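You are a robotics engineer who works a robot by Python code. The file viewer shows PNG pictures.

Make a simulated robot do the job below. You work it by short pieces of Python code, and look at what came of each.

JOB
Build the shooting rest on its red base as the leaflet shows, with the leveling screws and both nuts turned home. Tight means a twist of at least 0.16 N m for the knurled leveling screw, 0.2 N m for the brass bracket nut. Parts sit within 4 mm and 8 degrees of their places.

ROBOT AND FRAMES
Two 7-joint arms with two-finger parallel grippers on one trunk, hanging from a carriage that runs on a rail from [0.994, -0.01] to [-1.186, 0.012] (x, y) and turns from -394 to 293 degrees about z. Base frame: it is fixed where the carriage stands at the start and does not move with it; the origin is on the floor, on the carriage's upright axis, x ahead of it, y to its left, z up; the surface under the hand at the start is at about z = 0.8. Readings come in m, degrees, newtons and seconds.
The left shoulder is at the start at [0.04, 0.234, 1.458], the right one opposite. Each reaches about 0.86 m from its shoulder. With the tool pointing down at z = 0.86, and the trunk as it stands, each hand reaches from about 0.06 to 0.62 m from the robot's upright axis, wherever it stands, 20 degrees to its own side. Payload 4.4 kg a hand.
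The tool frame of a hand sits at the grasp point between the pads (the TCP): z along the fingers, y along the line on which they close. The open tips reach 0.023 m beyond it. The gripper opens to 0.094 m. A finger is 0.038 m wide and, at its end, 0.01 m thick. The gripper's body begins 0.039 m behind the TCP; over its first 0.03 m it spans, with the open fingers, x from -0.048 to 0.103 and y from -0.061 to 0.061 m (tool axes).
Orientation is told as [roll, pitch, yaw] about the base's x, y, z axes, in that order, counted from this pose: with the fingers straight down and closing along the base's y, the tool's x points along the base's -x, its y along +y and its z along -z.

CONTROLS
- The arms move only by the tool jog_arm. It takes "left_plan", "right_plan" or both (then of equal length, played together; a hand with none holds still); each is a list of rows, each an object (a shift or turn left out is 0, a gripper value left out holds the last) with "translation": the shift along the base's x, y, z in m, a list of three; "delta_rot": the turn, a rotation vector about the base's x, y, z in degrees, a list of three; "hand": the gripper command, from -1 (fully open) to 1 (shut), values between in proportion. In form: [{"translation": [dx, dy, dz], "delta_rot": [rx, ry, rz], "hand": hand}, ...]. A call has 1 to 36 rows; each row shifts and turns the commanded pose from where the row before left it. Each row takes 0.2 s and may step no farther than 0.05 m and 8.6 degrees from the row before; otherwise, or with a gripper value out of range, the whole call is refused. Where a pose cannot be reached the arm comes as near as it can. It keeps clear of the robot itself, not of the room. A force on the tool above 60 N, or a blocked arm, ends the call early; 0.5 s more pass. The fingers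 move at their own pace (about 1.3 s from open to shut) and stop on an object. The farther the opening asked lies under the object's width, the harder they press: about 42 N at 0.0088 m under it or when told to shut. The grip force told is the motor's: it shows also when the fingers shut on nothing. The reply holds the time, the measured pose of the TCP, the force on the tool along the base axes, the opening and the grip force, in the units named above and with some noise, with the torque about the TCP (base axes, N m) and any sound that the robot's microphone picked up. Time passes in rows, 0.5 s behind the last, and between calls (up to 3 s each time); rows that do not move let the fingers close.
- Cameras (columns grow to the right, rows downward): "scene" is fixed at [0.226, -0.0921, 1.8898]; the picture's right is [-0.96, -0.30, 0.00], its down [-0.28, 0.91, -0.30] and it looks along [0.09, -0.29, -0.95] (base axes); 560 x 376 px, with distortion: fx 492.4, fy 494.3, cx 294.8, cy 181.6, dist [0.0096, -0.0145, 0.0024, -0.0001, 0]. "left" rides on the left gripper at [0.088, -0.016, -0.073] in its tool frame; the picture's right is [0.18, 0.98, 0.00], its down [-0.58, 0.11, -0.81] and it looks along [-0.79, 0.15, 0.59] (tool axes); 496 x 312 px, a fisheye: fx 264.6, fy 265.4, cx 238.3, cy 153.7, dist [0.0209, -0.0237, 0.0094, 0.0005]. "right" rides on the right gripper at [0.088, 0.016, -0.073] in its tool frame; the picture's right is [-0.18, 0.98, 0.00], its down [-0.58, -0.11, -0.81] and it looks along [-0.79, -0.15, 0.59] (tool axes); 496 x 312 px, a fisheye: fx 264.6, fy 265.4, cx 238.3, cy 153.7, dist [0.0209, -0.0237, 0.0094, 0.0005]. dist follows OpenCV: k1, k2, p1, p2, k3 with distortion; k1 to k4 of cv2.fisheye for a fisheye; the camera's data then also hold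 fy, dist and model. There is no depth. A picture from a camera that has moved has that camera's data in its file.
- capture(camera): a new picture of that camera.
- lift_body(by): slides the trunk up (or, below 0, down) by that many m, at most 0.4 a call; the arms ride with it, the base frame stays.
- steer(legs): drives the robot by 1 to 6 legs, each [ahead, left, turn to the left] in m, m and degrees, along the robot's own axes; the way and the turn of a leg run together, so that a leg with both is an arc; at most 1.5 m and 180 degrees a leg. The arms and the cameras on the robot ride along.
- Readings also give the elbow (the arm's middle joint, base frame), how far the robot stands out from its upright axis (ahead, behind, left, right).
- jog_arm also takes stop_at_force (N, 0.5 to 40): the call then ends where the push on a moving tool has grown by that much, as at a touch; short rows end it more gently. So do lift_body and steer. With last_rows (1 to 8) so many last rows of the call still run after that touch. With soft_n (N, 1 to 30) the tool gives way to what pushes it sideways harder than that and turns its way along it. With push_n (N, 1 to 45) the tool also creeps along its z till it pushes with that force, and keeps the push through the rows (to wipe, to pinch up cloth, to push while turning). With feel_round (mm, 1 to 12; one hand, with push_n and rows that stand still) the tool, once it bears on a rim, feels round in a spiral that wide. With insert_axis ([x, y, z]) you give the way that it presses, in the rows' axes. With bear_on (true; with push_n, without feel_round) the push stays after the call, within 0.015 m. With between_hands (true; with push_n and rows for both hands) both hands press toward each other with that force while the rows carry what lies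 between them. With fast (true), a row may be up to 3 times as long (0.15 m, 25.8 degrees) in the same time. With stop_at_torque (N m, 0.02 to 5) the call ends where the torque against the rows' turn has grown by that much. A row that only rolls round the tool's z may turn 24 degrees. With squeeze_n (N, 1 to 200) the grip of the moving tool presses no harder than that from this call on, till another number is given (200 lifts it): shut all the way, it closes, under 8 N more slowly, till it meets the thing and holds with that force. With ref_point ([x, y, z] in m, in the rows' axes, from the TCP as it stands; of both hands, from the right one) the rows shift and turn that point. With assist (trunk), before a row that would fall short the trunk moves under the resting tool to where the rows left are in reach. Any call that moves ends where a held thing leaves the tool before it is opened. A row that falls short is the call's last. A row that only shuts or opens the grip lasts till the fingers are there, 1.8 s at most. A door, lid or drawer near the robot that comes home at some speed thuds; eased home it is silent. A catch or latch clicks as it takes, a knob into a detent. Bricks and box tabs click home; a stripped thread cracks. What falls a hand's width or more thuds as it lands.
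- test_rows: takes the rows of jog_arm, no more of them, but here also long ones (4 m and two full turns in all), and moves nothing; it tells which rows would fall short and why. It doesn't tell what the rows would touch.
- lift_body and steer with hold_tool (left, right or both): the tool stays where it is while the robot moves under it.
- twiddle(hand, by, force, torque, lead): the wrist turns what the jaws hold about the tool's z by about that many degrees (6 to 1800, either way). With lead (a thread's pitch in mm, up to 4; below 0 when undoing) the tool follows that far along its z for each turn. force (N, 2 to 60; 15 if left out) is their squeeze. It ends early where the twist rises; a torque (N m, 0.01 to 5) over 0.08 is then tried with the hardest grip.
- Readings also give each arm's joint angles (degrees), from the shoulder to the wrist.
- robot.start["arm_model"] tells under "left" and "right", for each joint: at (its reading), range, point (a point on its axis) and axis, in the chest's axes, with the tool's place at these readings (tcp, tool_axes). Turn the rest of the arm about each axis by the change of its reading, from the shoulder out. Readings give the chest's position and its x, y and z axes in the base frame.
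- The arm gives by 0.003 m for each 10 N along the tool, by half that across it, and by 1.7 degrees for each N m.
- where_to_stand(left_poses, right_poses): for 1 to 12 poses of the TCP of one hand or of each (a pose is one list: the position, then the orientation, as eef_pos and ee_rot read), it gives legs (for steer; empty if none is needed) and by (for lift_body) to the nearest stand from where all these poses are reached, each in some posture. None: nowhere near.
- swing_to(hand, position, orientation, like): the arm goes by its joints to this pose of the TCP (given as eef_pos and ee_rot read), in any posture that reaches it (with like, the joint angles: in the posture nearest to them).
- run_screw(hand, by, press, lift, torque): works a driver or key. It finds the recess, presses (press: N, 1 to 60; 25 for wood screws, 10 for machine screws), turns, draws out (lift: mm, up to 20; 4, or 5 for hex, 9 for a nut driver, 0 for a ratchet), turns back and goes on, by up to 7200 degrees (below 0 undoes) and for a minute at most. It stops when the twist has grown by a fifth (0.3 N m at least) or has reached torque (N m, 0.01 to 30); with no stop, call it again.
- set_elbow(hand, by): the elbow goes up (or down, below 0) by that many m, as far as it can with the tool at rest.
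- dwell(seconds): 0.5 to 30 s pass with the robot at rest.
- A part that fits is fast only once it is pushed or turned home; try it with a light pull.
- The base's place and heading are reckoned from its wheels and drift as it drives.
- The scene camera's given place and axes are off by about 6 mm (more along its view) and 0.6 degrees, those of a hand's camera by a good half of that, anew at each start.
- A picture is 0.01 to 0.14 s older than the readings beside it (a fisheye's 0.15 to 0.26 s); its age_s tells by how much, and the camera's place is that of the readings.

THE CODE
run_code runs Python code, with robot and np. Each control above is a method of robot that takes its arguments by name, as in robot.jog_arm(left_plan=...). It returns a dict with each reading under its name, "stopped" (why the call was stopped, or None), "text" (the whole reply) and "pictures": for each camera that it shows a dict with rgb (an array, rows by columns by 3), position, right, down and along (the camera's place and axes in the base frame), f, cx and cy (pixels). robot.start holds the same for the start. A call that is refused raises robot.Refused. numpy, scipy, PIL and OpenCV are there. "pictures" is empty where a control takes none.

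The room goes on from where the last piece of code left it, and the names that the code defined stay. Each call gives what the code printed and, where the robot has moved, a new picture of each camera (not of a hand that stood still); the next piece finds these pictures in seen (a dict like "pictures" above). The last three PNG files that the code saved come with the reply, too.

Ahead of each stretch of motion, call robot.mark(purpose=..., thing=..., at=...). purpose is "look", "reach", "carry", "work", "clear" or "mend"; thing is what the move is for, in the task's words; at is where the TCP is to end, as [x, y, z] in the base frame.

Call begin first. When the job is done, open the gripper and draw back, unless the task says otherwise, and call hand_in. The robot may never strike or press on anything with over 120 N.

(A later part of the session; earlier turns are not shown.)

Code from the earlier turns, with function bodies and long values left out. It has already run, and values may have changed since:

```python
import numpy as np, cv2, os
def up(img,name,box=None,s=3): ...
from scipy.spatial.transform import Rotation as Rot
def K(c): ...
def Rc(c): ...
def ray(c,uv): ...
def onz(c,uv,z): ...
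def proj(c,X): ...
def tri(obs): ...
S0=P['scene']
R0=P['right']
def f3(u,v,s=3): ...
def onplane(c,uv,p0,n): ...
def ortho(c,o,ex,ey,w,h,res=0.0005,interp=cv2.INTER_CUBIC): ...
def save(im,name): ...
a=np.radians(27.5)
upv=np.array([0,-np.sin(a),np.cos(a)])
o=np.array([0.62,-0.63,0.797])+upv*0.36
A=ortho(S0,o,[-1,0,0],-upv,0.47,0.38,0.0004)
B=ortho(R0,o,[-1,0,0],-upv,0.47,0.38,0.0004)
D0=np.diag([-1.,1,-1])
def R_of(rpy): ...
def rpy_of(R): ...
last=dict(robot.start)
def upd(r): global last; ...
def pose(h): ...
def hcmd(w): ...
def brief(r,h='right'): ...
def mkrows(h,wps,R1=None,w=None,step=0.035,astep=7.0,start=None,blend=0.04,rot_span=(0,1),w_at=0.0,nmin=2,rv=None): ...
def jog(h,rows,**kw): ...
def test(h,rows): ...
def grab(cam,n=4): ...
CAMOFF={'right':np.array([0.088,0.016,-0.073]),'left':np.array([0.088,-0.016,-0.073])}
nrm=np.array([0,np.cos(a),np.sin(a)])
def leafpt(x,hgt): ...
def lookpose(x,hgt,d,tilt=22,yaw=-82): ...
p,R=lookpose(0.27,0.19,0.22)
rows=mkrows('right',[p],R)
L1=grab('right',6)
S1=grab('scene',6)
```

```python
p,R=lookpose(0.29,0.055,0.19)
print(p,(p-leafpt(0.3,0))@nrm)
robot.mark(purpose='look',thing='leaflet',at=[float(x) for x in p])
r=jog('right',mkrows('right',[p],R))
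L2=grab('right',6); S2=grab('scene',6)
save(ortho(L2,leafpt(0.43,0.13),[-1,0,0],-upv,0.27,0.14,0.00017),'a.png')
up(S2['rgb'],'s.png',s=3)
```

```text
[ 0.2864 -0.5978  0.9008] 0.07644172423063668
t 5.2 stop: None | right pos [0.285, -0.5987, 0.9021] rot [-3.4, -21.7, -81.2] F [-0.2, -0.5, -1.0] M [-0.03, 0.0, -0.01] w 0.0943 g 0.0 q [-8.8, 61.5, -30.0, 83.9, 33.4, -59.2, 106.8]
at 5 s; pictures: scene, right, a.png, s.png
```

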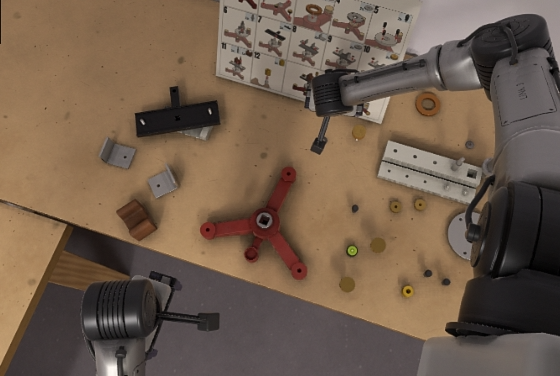

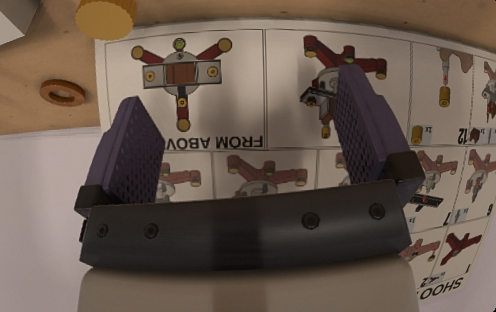

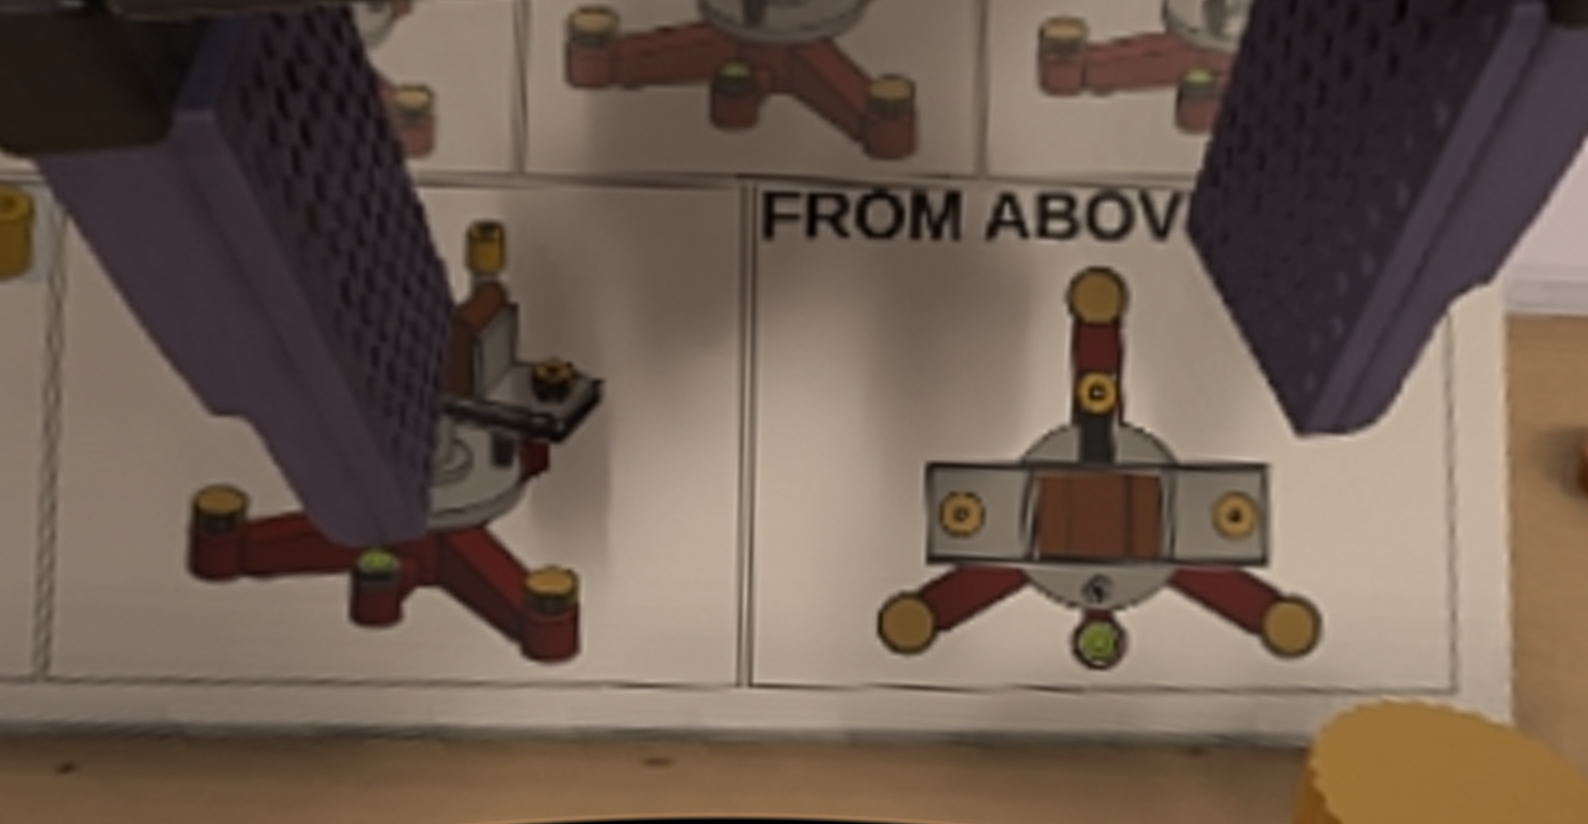

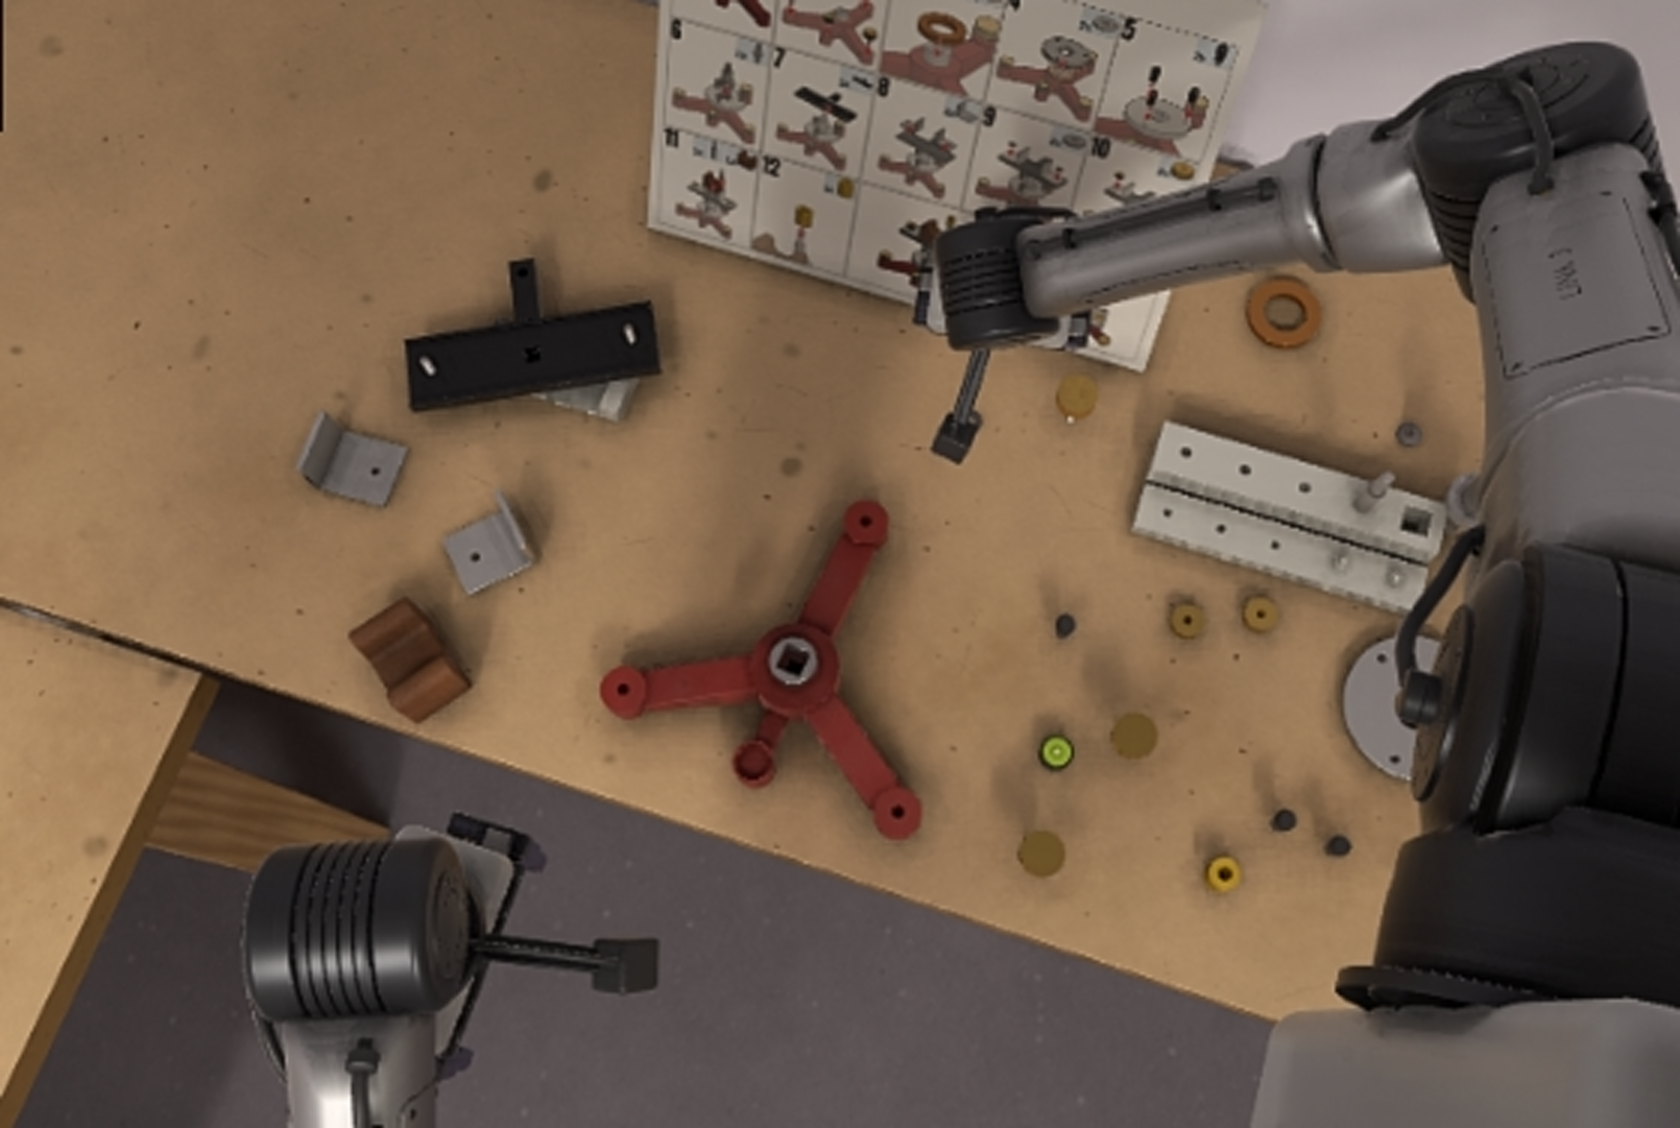

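```python
p,R=lookpose(0.50,0.095,0.20,yaw=-76)
print(p,(p-leafpt(0.3,0))@nrm)
rows=mkrows('right',[p],R)
t=test('right',rows)
if 'every row' in t['text']:
    robot.mark(purpose='look',thing='leaflet',at=[float(x) for x in p])
    r=jog('right',rows)
    L3=grab('right',6); S3=grab('scene',6)
    save(ortho(L3,leafpt(0.62,0.2),[-1,0,0],-upv,0.26,0.21,0.00018),'a.png')
    up(S3['rgb'],'s.png',s=3)
```

```text
[ 0.5058 -0.6074  0.9409] 0.0865151112923937
9 rows: every row is in reach
t 7.5 stop: None | right pos [0.504, -0.6085, 0.9399] rot [-5.3, -21.2, -75.1] F [0.3, 0.4, -0.4] M [0.01, -0.01, -0.01] w 0.0943 g 0.0 q [32.1, 41.8, -34.9, 45.6, 32.0, -66.6, 75.1]
at 7 s; pictures: scene, right, a.png, s.png
```

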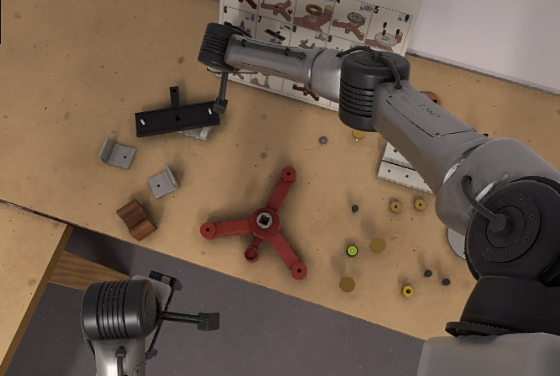

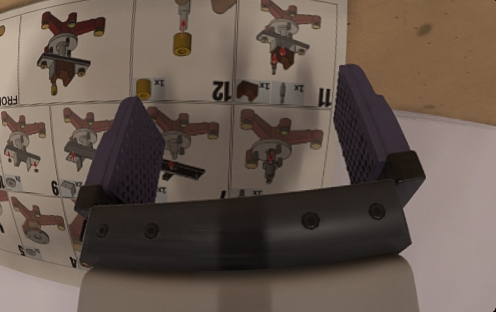

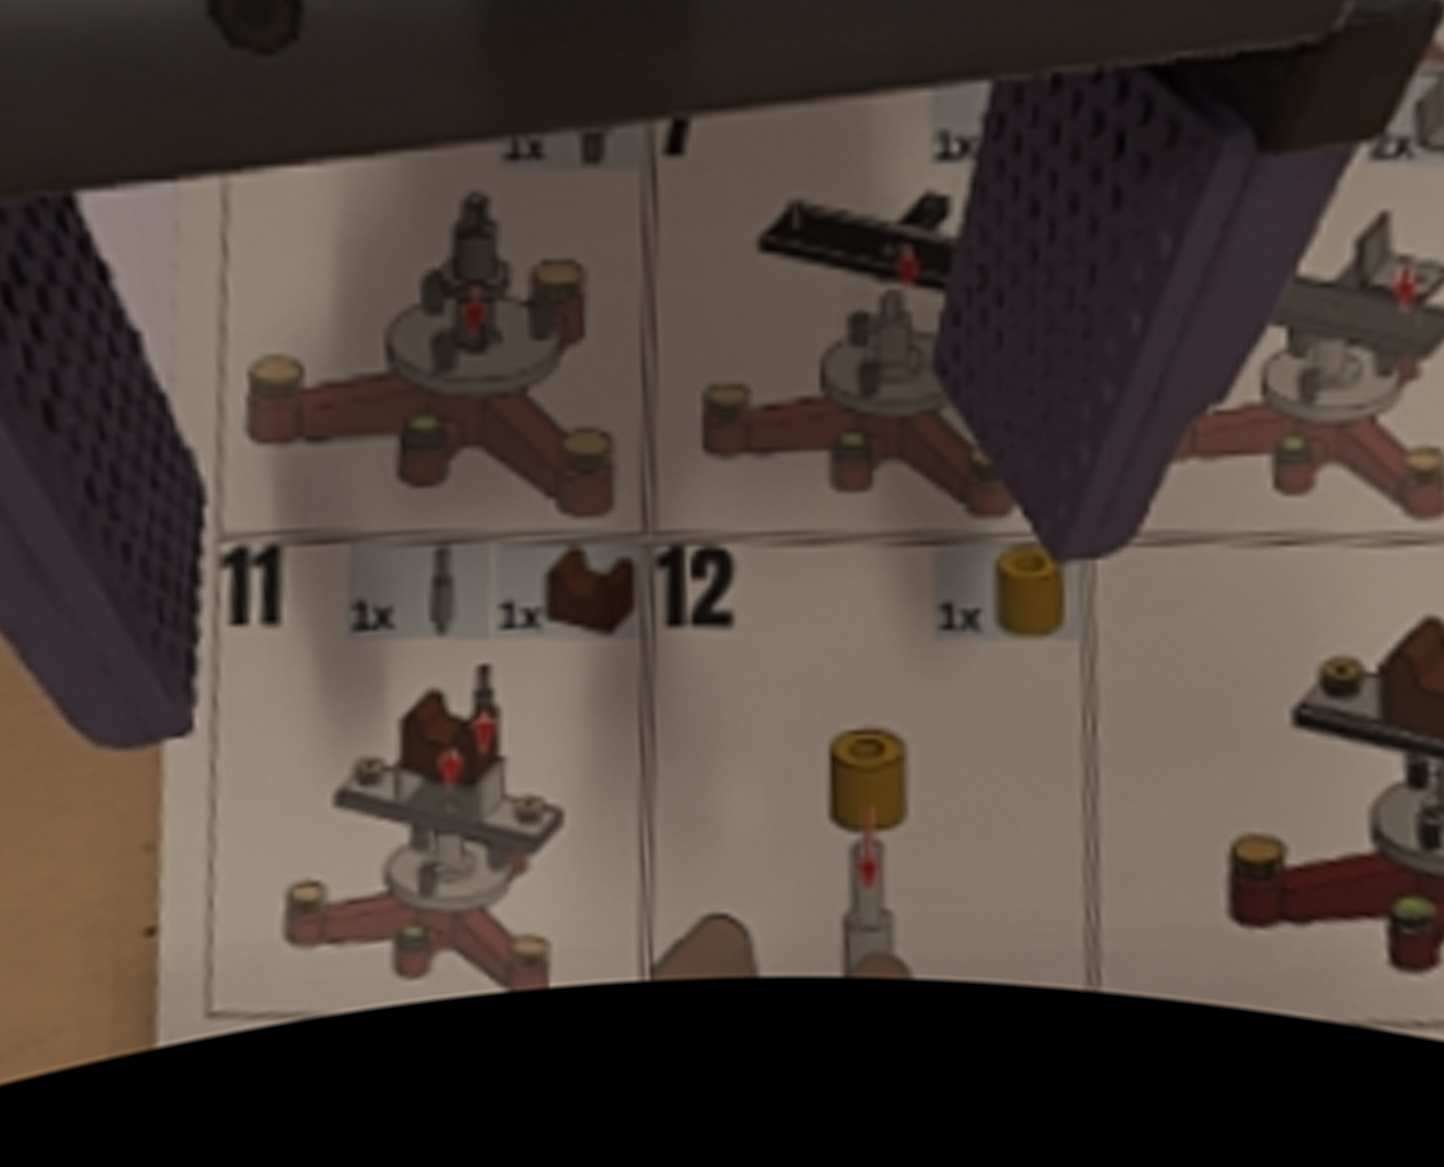

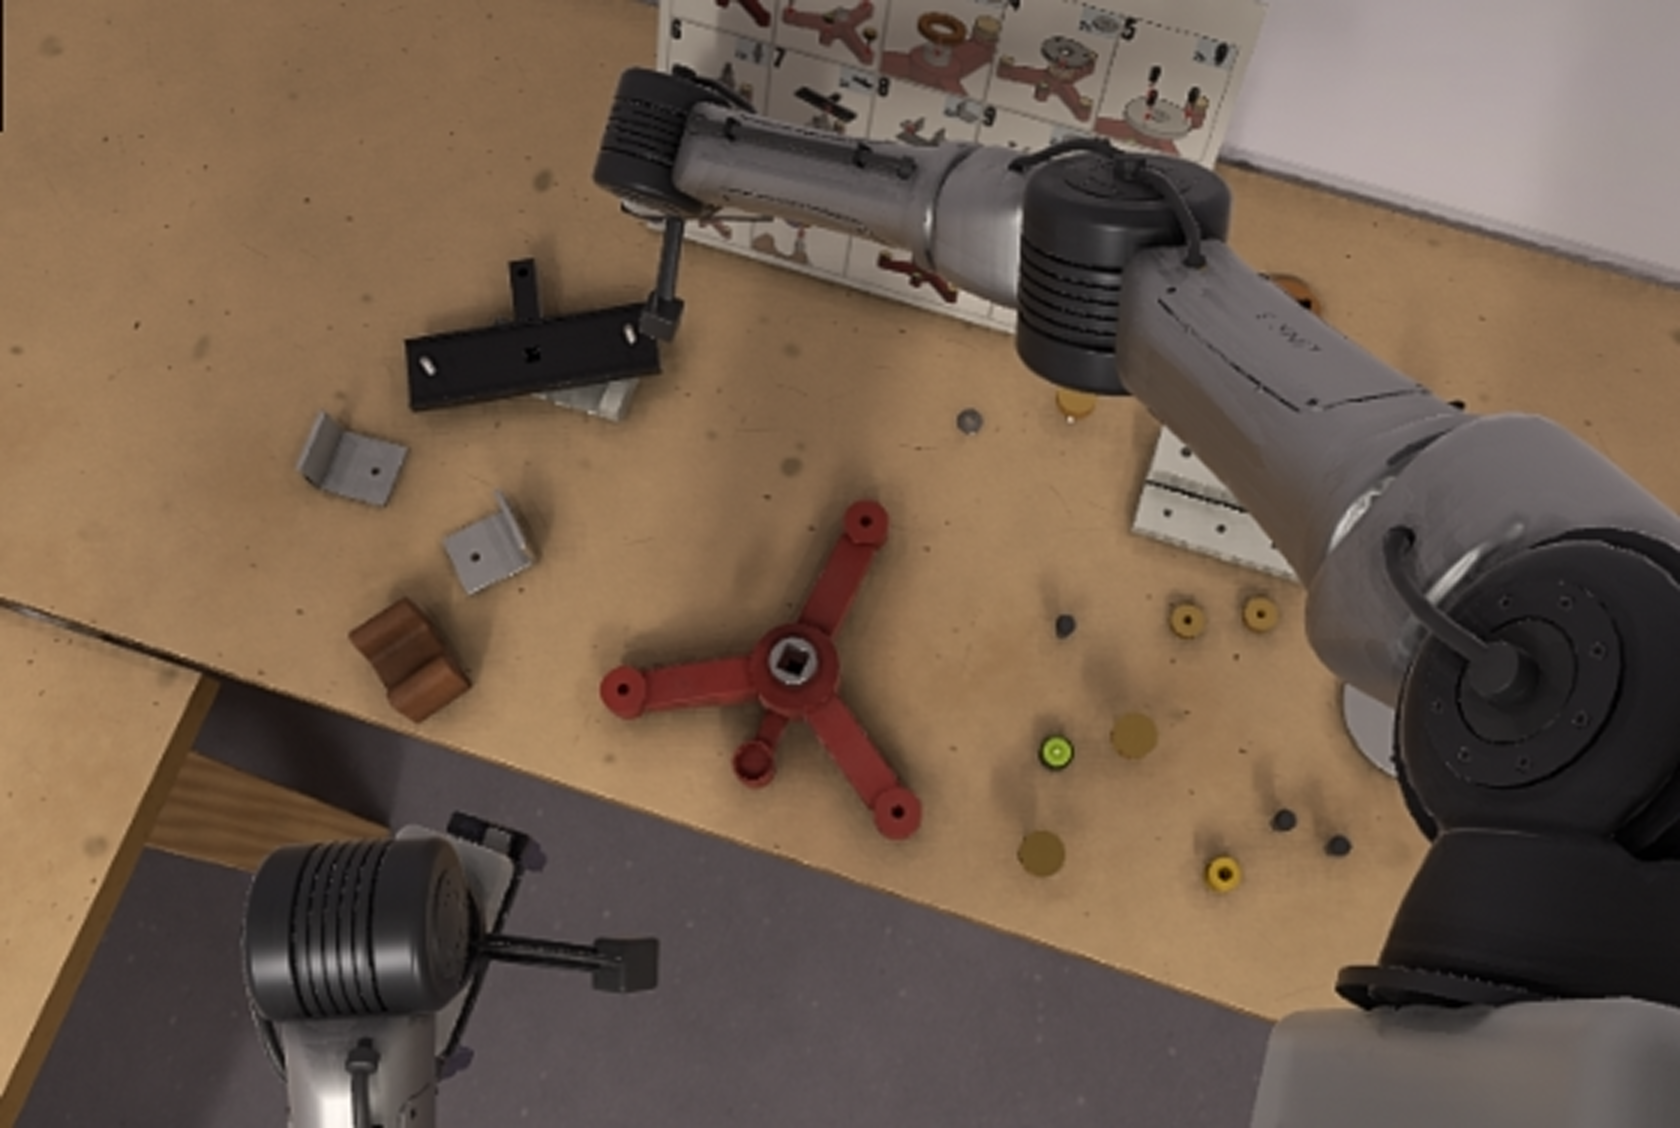

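```python
V={}  # hand views
def tool_of_cam(c,h='right'):
    """tool pose as implied by the camera data"""
    Rm=np.stack([[-0.1828,0.9831,0.0],[-0.58,-0.11,-0.81],[-0.79,-0.15,0.59]],1)
    return None
def view(name,h='right',n=5):
    ims=[];ps=[];ax=[];tp=[];tr=[]
    for i in range(n):
        r=robot.capture(camera=h); c=r['pictures'][h]
        ims.append(c['rgb'].astype(np.float32)); ps.append(c['position']); ax.append([c['right'],c['down'],c['along']])
        if h+'_eef_pos' in r: tp.append(r[h+'_eef_pos']); tr.append(R_of(r[h+'_ee_rot']))
    c=dict(c); c['rgb']=np.clip(np.mean(ims,0)+.5,0,255).astype(np.uint8); c['position']=np.mean(ps,0); c['right'],c['down'],c['along']=np.mean(ax,0)
    if tp:
        c['tp']=np.mean(tp,0); c['tR']=Rot.from_matrix(np.array(tr)).mean().as_matrix()
        print(name,'tcp',c['tp'],'sd',np.std(tp,0),'campos sd',np.std(ps,0),'rpy',rpy_of(c['tR']))
    V[name]=c; return c
c=view('L3')
goal=np.array([0.16,-0.2,0.96]); mid=np.array([0.31,-0.37,0.99])
rows=mkrows('right',[mid],R_of([0,0,-85]))
rows2=mkrows('right',[goal],R_of([0,0,-90]),start=(mid,R_of([0,0,-85])))
t=test('right',rows+rows2)
```

```text
21 rows: every row is in reach
at 7 s; pictures: scene
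```

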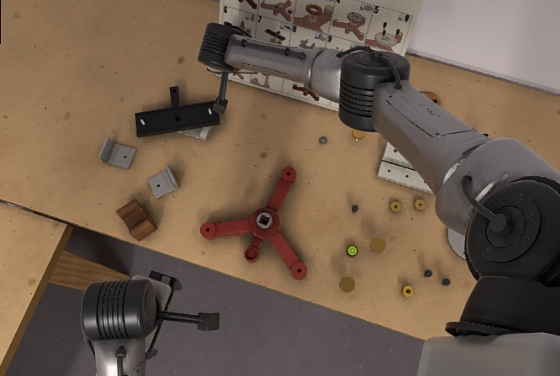

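```python
r=robot.capture(camera='right'); print(r.keys()); print(r['text'])
for i in range(5):
    c=robot.capture(camera='right')['pictures']['right']; print(c['position'],c['along'],c['right'])
p,R=pose('right'); print((c['position']-p)@R, Rc(c).T@R)
p,R=np.array(robot.start['right_eef_pos']),R_of(robot.start['right_ee_rot']); print((R0['position']-p)@R, Rc(R0).T@R)
print(last['time_s'], r.get('time_s'))
```

```text
dict_keys(['stopped', 'text', 'taken', 'pictures'])
taken
[ 0.5    -0.4988  0.9741] [ 0.0462 -0.9665 -0.2522] [ 0.9984  0.0528 -0.0195]
[ 0.5    -0.4988  0.9741] [ 0.0462 -0.9665 -0.2522] [ 0.9984  0.0528 -0.0195]
[ 0.5    -0.4988  0.9741] [ 0.0462 -0.9665 -0.2522] [ 0.9984  0.0528 -0.0195]
[ 0.5    -0.4988  0.9741] [ 0.0462 -0.9665 -0.2522] [ 0.9984  0.0528 -0.0195]
[ 0.5    -0.4988  0.9741] [ 0.0462 -0.9665 -0.2522] [ 0.9984  0.0528 -0.0195]
[ 0.0874  0.0177 -0.0725] [[-0.1847  0.9828  0.0018]
 [-0.5836 -0.1083 -0.8048]
 [-0.7907 -0.1497  0.5936]]
[ 0.0858  0.017  -0.0719] [[-0.1828  0.9831  0.0012]
 [-0.5801 -0.1069 -0.8075]
 [-0.7938 -0.1484  0.5898]]
7.5 None
at 7 s; pictures: none, as the robot has not moved
```

```python
def view(name,h='right',n=5):
    ims=[]
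    for i in range(n):
        c=robot.capture(camera=h)['pictures'][h]; ims.append(c['rgb'].astype(np.float32))
    c=dict(c); c['rgb']=np.clip(np.mean(ims,0)+.5,0,255).astype(np.uint8)
    if h!='scene':
        c['tp'],c['tR']=pose(h); c['w']=last[h+'_gripper_width']; c['hand']=h
    V[name]=c; return c
view('L3')
robot.mark(purpose='reach',thing='knurled leveling screw',at=[0.154,-0.229,0.86])
r=jog('right',rows); view('a1')
r=jog('right',mkrows('right',[goal],R_of([0,0,-90]))); view('a2'); view('s_a2','scene')
for k in ['L3','a1','a2']:
    c=V[k]; print((c['position']-c['tp'])@c['tR'])
up(V['a1']['rgb'],'a.png'); up(V['a2']['rgb'],'b.png')
```

```text
t 10.3 stop: None | right pos [0.3134, -0.3672, 0.991] rot [-0.3, -0.1, -84.8] F [0.2, 1.1, -0.1] M [0.03, -0.02, -0.01] w 0.0943 g 0.1 q [-6.8, 54.7, -24.9, 115.1, 44.1, -80.9, 119.9]
t 12.6 stop: None | right pos [0.1593, -0.2008, 0.9596] rot [0.3, 0.2, -90.1] F [-1.0, -0.2, 0.0] M [0.03, -0.01, 0.02] w 0.0943 g 0.2 q [-21.1, 38.5, -40.3, 129.5, 12.1, -87.6, 142.0]
[ 0.0874  0.0177 -0.0725]
[ 0.0862  0.0163 -0.0727]
[ 0.0872  0.0159 -0.0716]
at 13 s; pictures: scene, right, a.png, b.png
```

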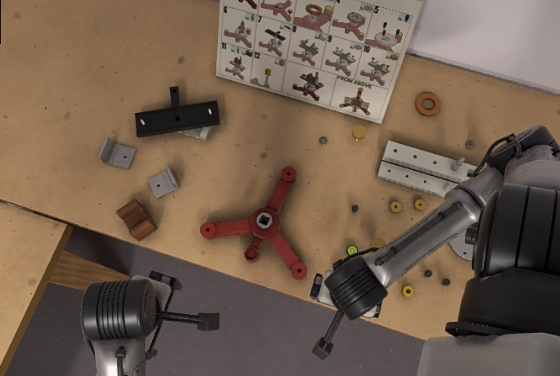

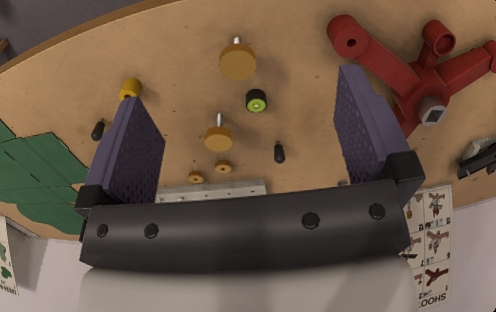

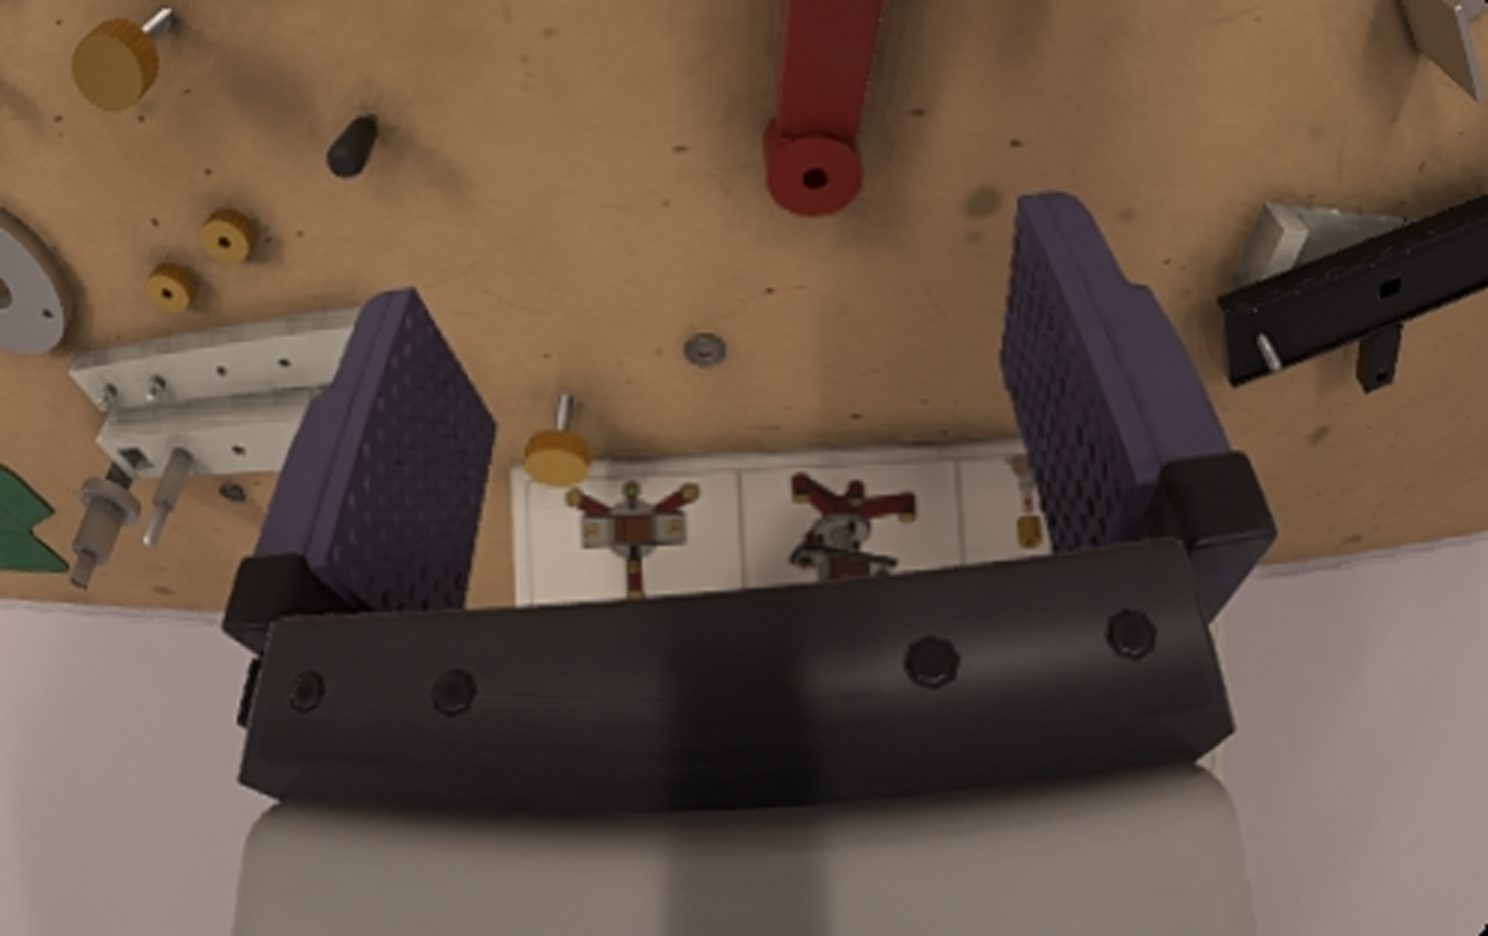

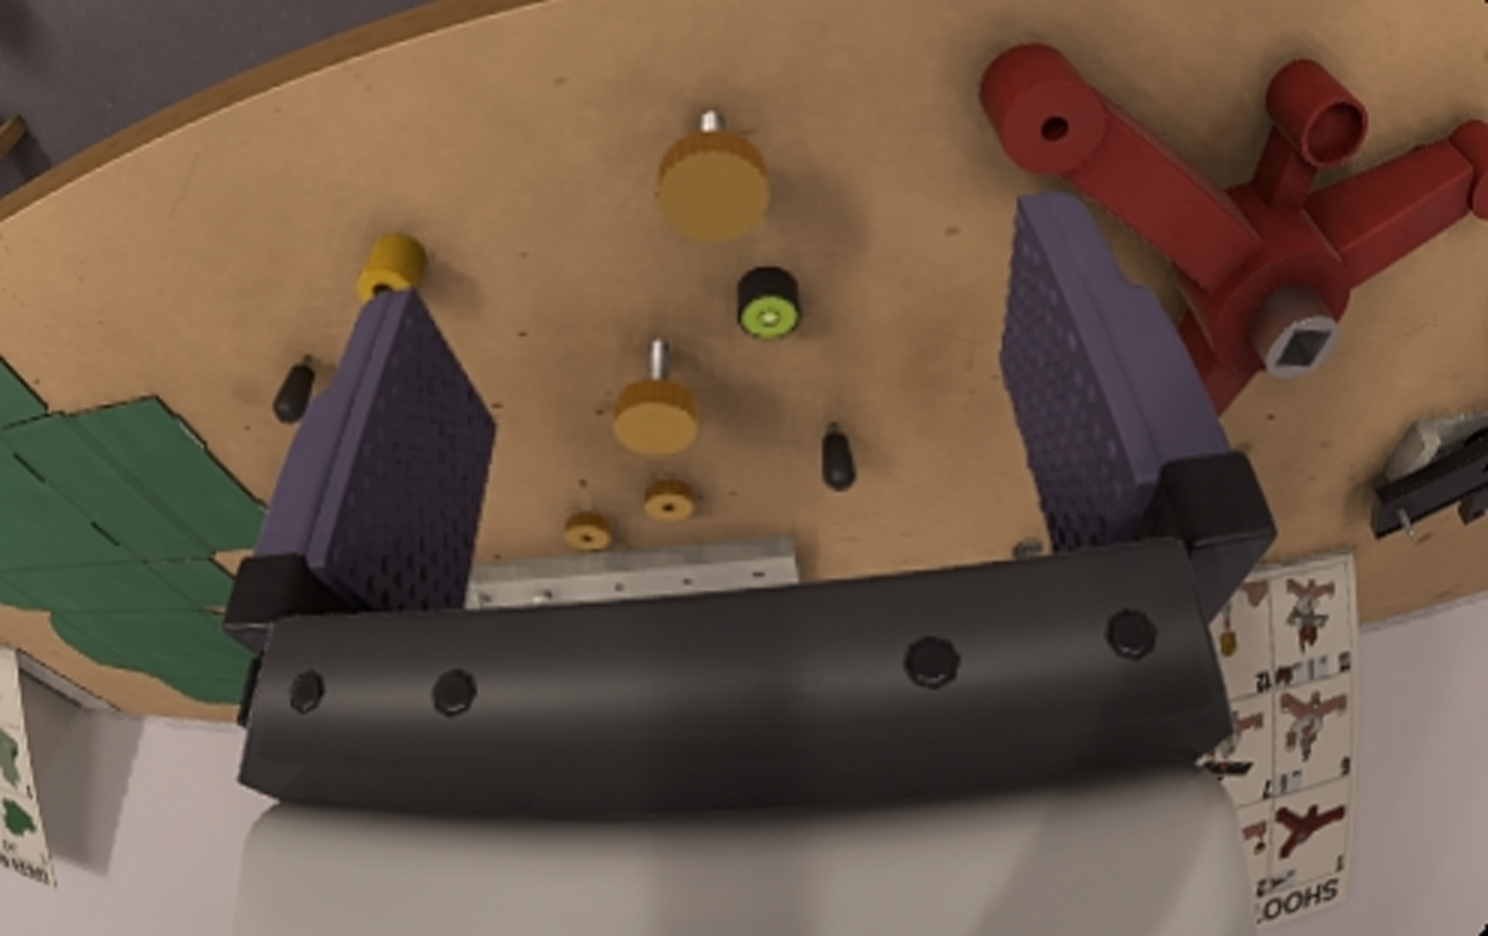

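```python
R0=dict(R0); R0['hand']='right'; R0['tp']=np.array(robot.start['right_eef_pos']); R0['tR']=R_of(robot.start['right_ee_rot'])
V['R0']=R0; V['S']=V['s_a2']; V['S1']=S1
for k,c in (('L1',L1),('L2',L2)): c['hand']='right'; V[k]=c
from scipy import ndimage as ndi
def specks(c,thr=0.07,s1=0.8,s2=2.5):
    g=np.log(c['rgb'].astype(float).mean(2)+5)
    d=ndi.gaussian_filter(g,s2)-ndi.gaussian_filter(g,s1)
    rgb=ndi.gaussian_filter(c['rgb'].astype(float),(3,3,0))
    wood=(rgb[...,0]>100)&(rgb[...,0]/rgb[...,2]>1.45)&(rgb[...,0]/rgb[...,2]<2.0)&(rgb[...,0]/rgb[...,1]<1.45)
    wood=ndi.binary_erosion(wood,iterations=3)
    m=(d==ndi.maximum_filter(d,5))&(d>thr)&wood
    out=[]
    for y,x in zip(*np.nonzero(m)):
        if 1<y<d.shape[0]-2 and 1<x<d.shape[1]-2:
            dx=(d[y,x+1]-d[y,x-1])/2/(2*d[y,x]-d[y,x+1]-d[y,x-1]); dy=(d[y+1,x]-d[y-1,x])/2/(2*d[y,x]-d[y+1,x]-d[y-1,x])
            out.append((x+dx,y+dy,d[y,x]))
    return np.array(out)
SP={k:specks(V[k],0.03) for k in ['R0','a1','a2','S1','L2','L3']}
for k in SP:
    X=onz(V[k],SP[k][:,:2],0.79); print(k,len(X))
    for x,s in zip(X,SP[k]): print('   %.3f %.3f  (%.1f,%.1f) %.2f'%(x[0],x[1],*s))
```

```text
2) 0.10
   0.485 -0.484  (375.0,71.5) 0.08
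   0.033 -0.433  (51.2,73.6) 0.24
   0.112 -0.459  (99.6,77.4) 0.11
   0.413 -0.496  (324.1,78.6) 0.07
   0.093 -0.471  (92.6,86.2) 0.03
   0.515 -0.510  (388.6,86.8) 0.11
   0.525 -0.514  (393.6,89.0) 0.04
   0.336 -0.521  (266.3,95.2) 0.04
   0.322 -0.523  (256.1,96.4) 0.20
   -0.048 -0.501  (39.2,112.4) 0.09
   0.265 -0.558  (218.9,116.9) 0.08
   0.209 -0.554  (181.8,118.1) 0.09
   0.247 -0.578  (209.2,126.7) 0.03
   0.668 -0.605  (440.8,127.8) 0.03
   0.204 -0.588  (184.7,132.8) 0.06
   0.402 -0.607  (307.6,133.3) 0.05
   0.213 -0.591  (190.0,133.7) 0.29
   0.200 -0.599  (183.9,137.4) 0.08
   0.365 -0.617  (284.7,138.3) 0.16
   0.226 -0.606  (200.2,139.0) 0.03
   0.320 -0.623  (257.8,142.1) 0.06
   0.695 -0.655  (439.8,143.8) 0.14
   0.163 -0.642  (170.3,153.8) 0.08
   0.154 -0.658  (168.2,159.2) 0.10
   -0.142 -0.671  (55.1,168.2) 0.20
   -0.113 -0.707  (72.1,176.3) 0.03
   -0.185 -0.709  (52.0,177.0) 0.09
   0.843 -0.818  (451.6,179.1) 0.12
   -0.227 -0.728  (45.6,181.1) 0.04
   -0.402 -0.805  (25.1,193.9) 0.21
   -0.271 -0.814  (53.5,196.4) 0.13
a2 28
   0.104 -0.220  (186.0,26.6) 0.08
   0.039 -0.203  (122.8,28.8) 0.03
   0.001 -0.198  (92.0,36.2) 0.04
   0.147 -0.241  (233.9,36.0) 0.17
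   0.153 -0.246  (240.0,39.2) 0.26
   0.231 -0.307  (316.7,76.5) 0.12
   0.066 -0.288  (174.0,84.5) 0.07
   -0.153 -0.235  (26.4,92.5) 0.03
   0.036 -0.294  (153.1,92.6) 0.06
   -0.164 -0.262  (33.0,107.0) 0.04
   0.178 -0.352  (274.8,109.2) 0.03
   0.050 -0.329  (173.7,110.9) 0.17
   0.242 -0.384  (322.8,121.1) 0.05
   0.575 -0.435  (484.7,125.0) 0.04
   0.244 -0.404  (323.5,130.0) 0.04
   -0.114 -0.332  (79.6,131.0) 0.04
   -0.111 -0.337  (82.7,132.9) 0.03
   0.021 -0.371  (165.6,134.7) 0.11
   0.429 -0.453  (423.1,138.6) 0.16
   -0.128 -0.357  (82.0,142.2) 0.10
   0.488 -0.489  (441.1,147.7) 0.06
   0.496 -0.528  (436.9,159.0) 0.05
   0.042 -0.440  (193.9,160.5) 0.19
   0.119 -0.465  (244.0,164.0) 0.06
   0.146 -0.515  (264.0,177.8) 0.07
   0.180 -0.527  (283.6,179.2) 0.03
   0.698 -0.660  (474.6,178.6) 0.14
   0.603 -0.650  (450.7,182.2) 0.12
S1 139
   0.807 -0.790  (162.8,5.0) 0.08
   1.125 -0.686  (35.8,6.9) 0.05
   1.166 -0.652  (16.1,13.5) 0.06
   0.865 -0.736  (134.4,16.2) 0.05
   1.156 -0.645  (18.1,16.5) 0.08
   0.785 -0.751  (165.2,19.0) 0.06
   0.945 -0.689  (99.2,23.1) 0.04
   1.054 -0.642  (52.9,27.3) 0.03
   0.753 -0.727  (173.1,29.8) 0.04
   0.939 -0.664  (97.1,31.6) 0.06
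   0.983 -0.636  (76.9,36.3) 0.05
   0.794 -0.670  (150.1,44.0) 0.08
   1.047 -0.589  (46.6,45.0) 0.06
   1.074 -0.578  (34.8,46.0) 0.13
   0.864 -0.639  (120.0,46.9) 0.04
   0.789 -0.655  (149.6,49.2) 0.03
   0.756 -0.663  (162.8,50.1) 0.04
   0.722 -0.667  (175.6,52.2) 0.06
   1.034 -0.566  (47.1,53.9) 0.04
   0.981 -0.578  (68.0,55.2) 0.10
   0.703 -0.647  (179.9,60.8) 0.13
   0.886 -0.574  (101.9,66.2) 0.16
   0.661 -0.644  (194.9,66.0) 0.05
   1.036 -0.517  (38.0,69.8) 0.03
   0.709 -0.617  (173.4,69.9) 0.05
   0.845 -0.568  (115.9,72.4) 0.10
   0.020 -0.817  (457.9,74.3) 0.07
   0.988 -0.517  (55.1,75.0) 0.08
   -0.029 -0.815  (477.1,80.4) 0.07
   0.679 -0.595  (181.4,80.5) 0.03
   0.136 -0.762  (408.0,81.0) 0.08
   0.036 -0.781  (448.9,85.0) 0.10
   0.569 -0.588  (221.7,94.9) 0.04
   0.801 -0.504  (121.8,99.0) 0.10
   0.938 -0.459  (63.1,100.2) 0.09
   0.137 -0.698  (401.8,102.9) 0.07
   0.906 -0.458  (75.2,103.8) 0.07
   0.482 -0.582  (254.1,106.2) 0.05
   -0.081 -0.757  (493.6,105.9) 0.08
   0.426 -0.597  (277.8,107.1) 0.03
   0.971 -0.426  (45.1,108.0) 0.25
   0.792 -0.481  (121.6,108.1) 0.04
   0.820 -0.470  (109.4,108.8) 0.05
   0.490 -0.569  (249.2,110.0) 0.03
   0.407 -0.595  (284.8,109.6) 0.04
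   0.371 -0.605  (300.2,110.0) 0.11
   0.913 -0.427  (67.2,114.1) 0.08
   1.056 -0.377  (4.9,116.3) 0.14
   0.452 -0.563  (263.2,116.2) 0.10
   0.035 -0.682  (441.1,119.7) 0.04
   0.929 -0.400  (56.1,122.0) 0.08
   0.899 -0.408  (69.1,122.5) 0.05
   0.378 -0.570  (293.2,122.0) 0.03
   0.970 -0.378  (36.8,125.3) 0.04
   1.039 -0.350  (6.0,128.0) 0.06
   0.530 -0.504  (225.0,129.0) 0.03
   0.497 -0.512  (239.2,129.8) 0.06
   0.787 -0.418  (113.0,131.3) 0.09
   0.519 -0.501  (228.9,131.1) 0.06
   0.430 -0.528  (267.6,131.1) 0.03
   0.147 -0.617  (389.9,130.6) 0.04
   -0.037 -0.670  (469.3,132.2) 0.05
   -0.095 -0.688  (494.2,132.1) 0.06
   0.296 -0.553  (323.5,137.4) 0.27
   0.303 -0.546  (319.9,139.0) 0.30
   0.470 -0.493  (247.2,139.7) 0.03
   0.657 -0.431  (165.3,141.1) 0.08
   0.165 -0.582  (379.3,141.4) 0.05
   0.272 -0.546  (332.0,142.7) 0.04
   0.489 -0.473  (236.9,144.7) 0.09
   -0.018 -0.630  (458.0,144.6) 0.11
   0.419 -0.486  (266.4,148.1) 0.07
   0.328 -0.511  (305.8,149.1) 0.10
   0.217 -0.541  (353.7,150.8) 0.04
   0.621 -0.407  (175.5,154.2) 0.05
   0.577 -0.420  (194.6,154.4) 0.05
   0.422 -0.465  (262.3,155.8) 0.13
   0.431 -0.437  (255.2,165.1) 0.18
   0.880 -0.291  (55.1,168.2) 0.04
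   0.289 -0.458  (315.3,173.9) 0.07
   0.932 -0.251  (27.3,177.6) 0.04
   0.805 -0.278  (81.9,182.1) 0.04
   0.297 -0.433  (308.7,182.6) 0.09
   0.794 -0.266  (84.0,188.0) 0.07
   0.430 -0.374  (247.0,189.9) 0.04
   0.429 -0.367  (246.2,192.7) 0.04
   0.203 -0.431  (347.4,194.9) 0.04
   0.588 -0.309  (173.2,196.2) 0.12
   0.123 -0.447  (382.4,198.4) 0.05
   0.196 -0.420  (348.8,200.0) 0.05
   0.745 -0.243  (99.4,203.5) 0.12
   0.931 -0.184  (14.5,204.0) 0.25
   0.905 -0.182  (24.5,208.1) 0.37
   0.890 -0.182  (30.0,210.1) 0.32
   0.258 -0.377  (318.0,209.7) 0.06
   0.601 -0.269  (161.7,210.8) 0.04
   0.877 -0.181  (35.2,212.0) 0.85
   0.913 -0.168  (18.3,212.9) 0.05
   0.902 -0.169  (22.8,213.7) 0.03
   0.852 -0.181  (44.9,215.2) 0.60
   0.518 -0.284  (197.8,215.1) 0.05
   0.839 -0.180  (50.1,217.0) 0.58
   0.265 -0.354  (312.1,218.1) 0.04
   0.048 -0.421  (411.7,218.5) 0.16
   0.825 -0.180  (55.9,218.9) 0.76
   0.924 -0.147  (9.6,220.1) 0.10
   0.817 -0.180  (59.0,220.0) 0.73
   0.093 -0.403  (390.4,219.9) 0.09
   0.753 -0.191  (86.6,223.3) 0.04
   0.153 -0.375  (361.9,223.6) 0.04
   0.818 -0.167  (55.9,225.1) 0.06
   0.905 -0.127  (13.2,230.7) 0.07
   0.131 -0.360  (369.7,233.1) 0.03
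   0.819 -0.145  (51.5,234.1) 0.07
   0.074 -0.367  (394.9,237.1) 0.11
   0.177 -0.330  (346.4,239.6) 0.04
   0.234 -0.290  (317.2,249.0) 0.10
   0.027 -0.352  (413.7,250.0) 0.16
   0.477 -0.207  (202.7,252.4) 0.11
   0.197 -0.282  (332.2,257.2) 0.03
   0.012 -0.336  (419.0,258.7) 0.05
   0.005 -0.337  (422.0,259.1) 0.04
   -0.030 -0.342  (437.7,261.5) 0.04
   0.892 -0.052  (2.9,264.3) 0.06
   0.056 -0.311  (396.8,263.7) 0.07
   0.001 -0.325  (422.7,265.1) 0.05
   0.867 -0.056  (13.9,265.9) 0.05
   -0.029 -0.332  (436.2,266.0) 0.03
   0.167 -0.266  (343.6,268.0) 0.03
   -0.038 -0.317  (439.0,273.4) 0.07
   0.072 -0.271  (385.6,279.1) 0.04
   0.812 -0.040  (33.1,280.4) 0.09
   0.043 -0.276  (398.8,280.8) 0.06
   0.818 -0.034  (29.3,282.3) 0.07
   0.806 -0.014  (30.3,292.9) 0.03
   0.133 -0.210  (351.7,298.0) 0.03
   0.824 0.010  (17.5,301.1) 0.04
   0.108 -0.203  (361.9,304.2) 0.05
   0.810 0.014  (22.7,305.2) 0.04
L2 8
   0.467 -0.597  (464.0,3.0) 0.03
   0.487 -0.593  (481.6,5.3) 0.04
   0.320 -0.638  (283.8,11.9) 0.16
   0.141 -0.629  (65.7,31.3) 0.12
   0.189 -0.720  (149.4,75.7) 0.41
   0.025 -0.696  (25.4,85.1) 0.09
   0.026 -0.798  (69.9,114.8) 0.09
   -0.092 -0.773  (10.8,116.1) 0.05
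L3 19
   0.709 -0.628  (445.5,13.1) 0.10
   0.660 -0.656  (396.1,17.0) 0.13
   0.670 -0.656  (403.9,19.3) 0.03
   0.701 -0.654  (427.1,25.9) 0.08
   0.690 -0.662  (415.6,27.9) 0.10
   0.702 -0.668  (420.8,33.1) 0.08
   0.750 -0.655  (455.8,37.0) 0.11
   0.723 -0.679  (429.0,42.9) 0.12
   0.756 -0.675  (449.5,47.3) 0.06
   0.791 -0.666  (470.3,50.1) 0.06
   0.796 -0.681  (465.2,57.0) 0.08
   0.831 -0.709  (467.3,72.0) 0.06
   0.753 -0.741  (418.4,72.7) 0.06
   0.785 -0.765  (424.1,84.2) 0.07
   0.868 -0.748  (465.0,87.9) 0.04
   0.808 -0.804  (420.1,97.1) 0.07
   0.873 -0.815  (441.7,104.5) 0.05
   0.847 -0.832  (426.4,106.4) 0.08
   0.858 -0.830  (431.1,106.6) 0.10
at 13 s; pictures: none, as the robot has not moved
```

```python
from scipy.optimize import least_squares
CAL={'right':np.zeros(6),'left':np.zeros(6),'scene':np.zeros(6)}
def adj(c,x,y=None):
    R=Rc(c); d=dict(c); pos=np.array(c['position'])+R@x[:3]; Rn=R@Rot.from_rotvec(x[3:6]).as_matrix()
    if y is not None:
        pos=pos+y[:3]; Rn=Rot.from_rotvec(y[3:6]).as_matrix()@Rn
    d['position']=pos; d['right'],d['down'],d['along']=Rn.T; return d
VO={}
def cam(k,own=True):
    c=V[k] if isinstance(k,str) else k
    return adj(c,CAL[c.get('hand','scene')],VO.get(k) if (own and isinstance(k,str)) else None)
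FE={ # name: {view: uv}
 'legA':{'R0':f3(736,47),'a1':f3(815,178),'S1':f3(866,521)},
 'legC':{'a2':f3(1054,127),'S1':f3(897.5,812)},
 'hub':{'R0':f3(1031,78),'a2':f3(1303,348),'S1':f3(794,661)},
 'nut1':{'a1':f3(224,242),'a2':f3(669,507),'S1':f3(1187.5,620)},
 'nut2':{'a1':f3(167,293),'a2':f3(587.5,537),'S1':f3(1260.5,613.5)},
 'plate':{'R0':f3(730,447),'a1':f3(1390,288),'S1':f3(532,354)},
 'vial':{'a2':f3(769,317),'S1':f3(1056,751.5)},
 'scr1':{'a2':f3(713.5,194),'S1':f3(1041,853)},
 'scr2':{'a2':f3(656,422),'a1':f3(110,69),'S1':f3(1134,735)},
 'scr3':{'a1':f3(556.5,464),'S1':f3(1077,394)},
}
ZT=0.79
def BA(FE,TB,views,sp=0.0004,sr=0.001,verbose=True):
    global ZT
    hv=[k for k in views if 'hand' in V[k]]
    names=list(FE); X0=[tri([(cam(k),uv) for k,uv in FE[n].items()])[0] for n in names]
    T0=[onz(cam(list(t)[0]),np.array(t[list(t)[0]]),ZT)[:2] for t in TB]
    x0=np.r_[CAL['right'],CAL['scene'],CAL['left'],ZT,np.zeros(6*len(hv)),np.ravel(X0),np.ravel(T0)]
    o1=19+6*len(hv); o2=o1+3*len(names)
    ob={k:([],[]) for k in views}
    for i,n in enumerate(names):
        for k,uv in FE[n].items(): ob[k][0].append(i); ob[k][1].append(uv)
    for i,t in enumerate(TB):
        for k,uv in t.items(): ob[k][0].append(len(names)+i); ob[k][1].append(uv)
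    def res(x,split=False):
        X=np.r_[x[o1:o2].reshape(-1,3),np.c_[x[o2:].reshape(-1,2),np.full(len(TB),x[18])]]
        out={}
        for k in views:
            if not ob[k][0]: continue
            if k in hv:
                j=hv.index(k); c=adj(V[k],x[0:6] if V[k]['hand']=='right' else x[12:18],x[19+6*j:25+6*j])
            else: c=adj(V[k],x[6:12])
            out[k]=(proj(c,X[ob[k][0]])-np.array(ob[k][1]))
        if split: return out
        pr=np.r_[x[0:3]/0.003,x[3:6]/0.005,x[6:9]/0.008,x[9:12]/0.01,x[12:15]/0.003,x[15:18]/0.005,(x[19:o1].reshape(-1,6)/np.r_[[sp]*3,[sr]*3]).ravel()]
        return np.r_[np.concatenate([v.ravel() for v in out.values()])/0.3,pr]
    s=least_squares(res,x0,loss='soft_l1',f_scale=1.5,x_scale=0.001)
    x=s.x; CAL['right'],CAL['scene'],CAL['left']=x[0:6],x[6:12],x[12:18]; ZT=x[18]
    for j,k in enumerate(hv): VO[k]=x[19+6*j:25+6*j]
    sd=np.sqrt(np.diag(np.linalg.pinv(s.jac.T@s.jac)))
    if verbose:
        print('right',x[0:3]*1e3,np.degrees(x[3:6]),'sd',sd[0:3]*1e3,np.degrees(sd[3:6])); print('scene',x[6:9]*1e3,np.degrees(x[9:12])); print('ZT',ZT,sd[18])
        for k,v in res(x,True).items(): print(k,len(v),'rms',np.sqrt((v**2).mean()).round(2), (np.r_[VO[k][:3]*1e3,np.degrees(VO[k][3:])].round(2) if k in VO else ''))
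        for i,n in enumerate(names): print(n,x[o1+3*i:o1+3*i+3],sd[o1+3*i:o1+3*i+3]*1e3)
    return {n:x[o1+3*i:o1+3*i+3] for i,n in enumerate(names)}
views=['R0','a1','a2','S1','L2','L3']
PT=BA(FE,[],views)
def match(views,tol=0.004,thr=0.045):
    al=[]
    for k in views:
        if k not in SP: SP[k]=specks(V[k],0.03)
        s=SP[k]
        if len(s)==0: continue
        s=s[s[:,2]>thr]
        if len(s)==0: continue
        X=onz(cam(k),s[:,:2],ZT)
        al+=[(k,u[:2],x[:2]) for u,x in zip(s,X)]
    used=set();TB=[]
    for i,(k,u,x) in enumerate(al):
        if i in used: continue
        g={k:u};ids=[i]
        for k2 in views:
            if k2==k: continue
            cand=[(np.linalg.norm(x2-x),j) for j,(kk,u2,x2) in enumerate(al) if kk==k2 and j not in used and np.linalg.norm(x2-x)<tol]
            if len(cand)==1: g[k2]=al[cand[0][1]][1]; ids.append(cand[0][1])
        if len(g)>1: TB.append(g); used|=set(ids)
    return TB
for z in [0.785,0.79,0.795,0.80,0.805]:
    ZT=z; print(z,sum(len(t) for t in match(views,0.003)))
```

```text
right [ 0.5801 -0.3564 -2.5907] [-0.2306  0.2024  0.2222] sd [1.1403 2.5954 2.1108] [0.1788 0.2146 0.152 ]
scene [ 4.3585 -5.3715 14.6162] [ 0.0308  0.0461 -0.16  ]
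ZT 0.9551836653162982 2.1497219424155697e-16
R0 3 rms 0.07 [-0.02  0.    0.01 -0.    0.   -0.01]
a1 6 rms 0.08 [ 0.05 -0.07 -0.13 -0.01 -0.02  0.01]
a2 7 rms 0.07 [-0.03  0.09  0.13 -0.01  0.01 -0.01]
S1 10 rms 0.12 
legA [ 0.3423 -0.4351  0.8314] [0.6882 0.8638 3.6872]
legC [ 0.2554 -0.2369  0.8329] [0.8783 1.0909 3.5199]
hub [ 0.3552 -0.3113  0.8648] [0.6381 0.7491 3.3779]
nut1 [ 0.0923 -0.4378  0.815 ] [1.2488 1.4508 3.4264]
nut2 [ 0.0417 -0.4587  0.8149] [1.4344 1.6608 3.4687]
plate [ 0.6296 -0.4875  0.8314] [2.0885 1.73   3.9911]
vial [ 0.1598 -0.3132  0.8204] [0.9333 1.3868 3.4837]
scr1 [ 0.1532 -0.2376  0.8473] [0.9326 1.4075 3.5853]
scr2 [ 0.1123 -0.3357  0.8448] [1.0397 1.2711 3.308 ]
scr3 [ 0.2175 -0.5752  0.844 ] [1.2891 1.78   3.6992]
0.785 0
0.79 0
0.795 16
0.8 64
0.805 70
at 13 s; pictures: none, as the robot has not moved
```

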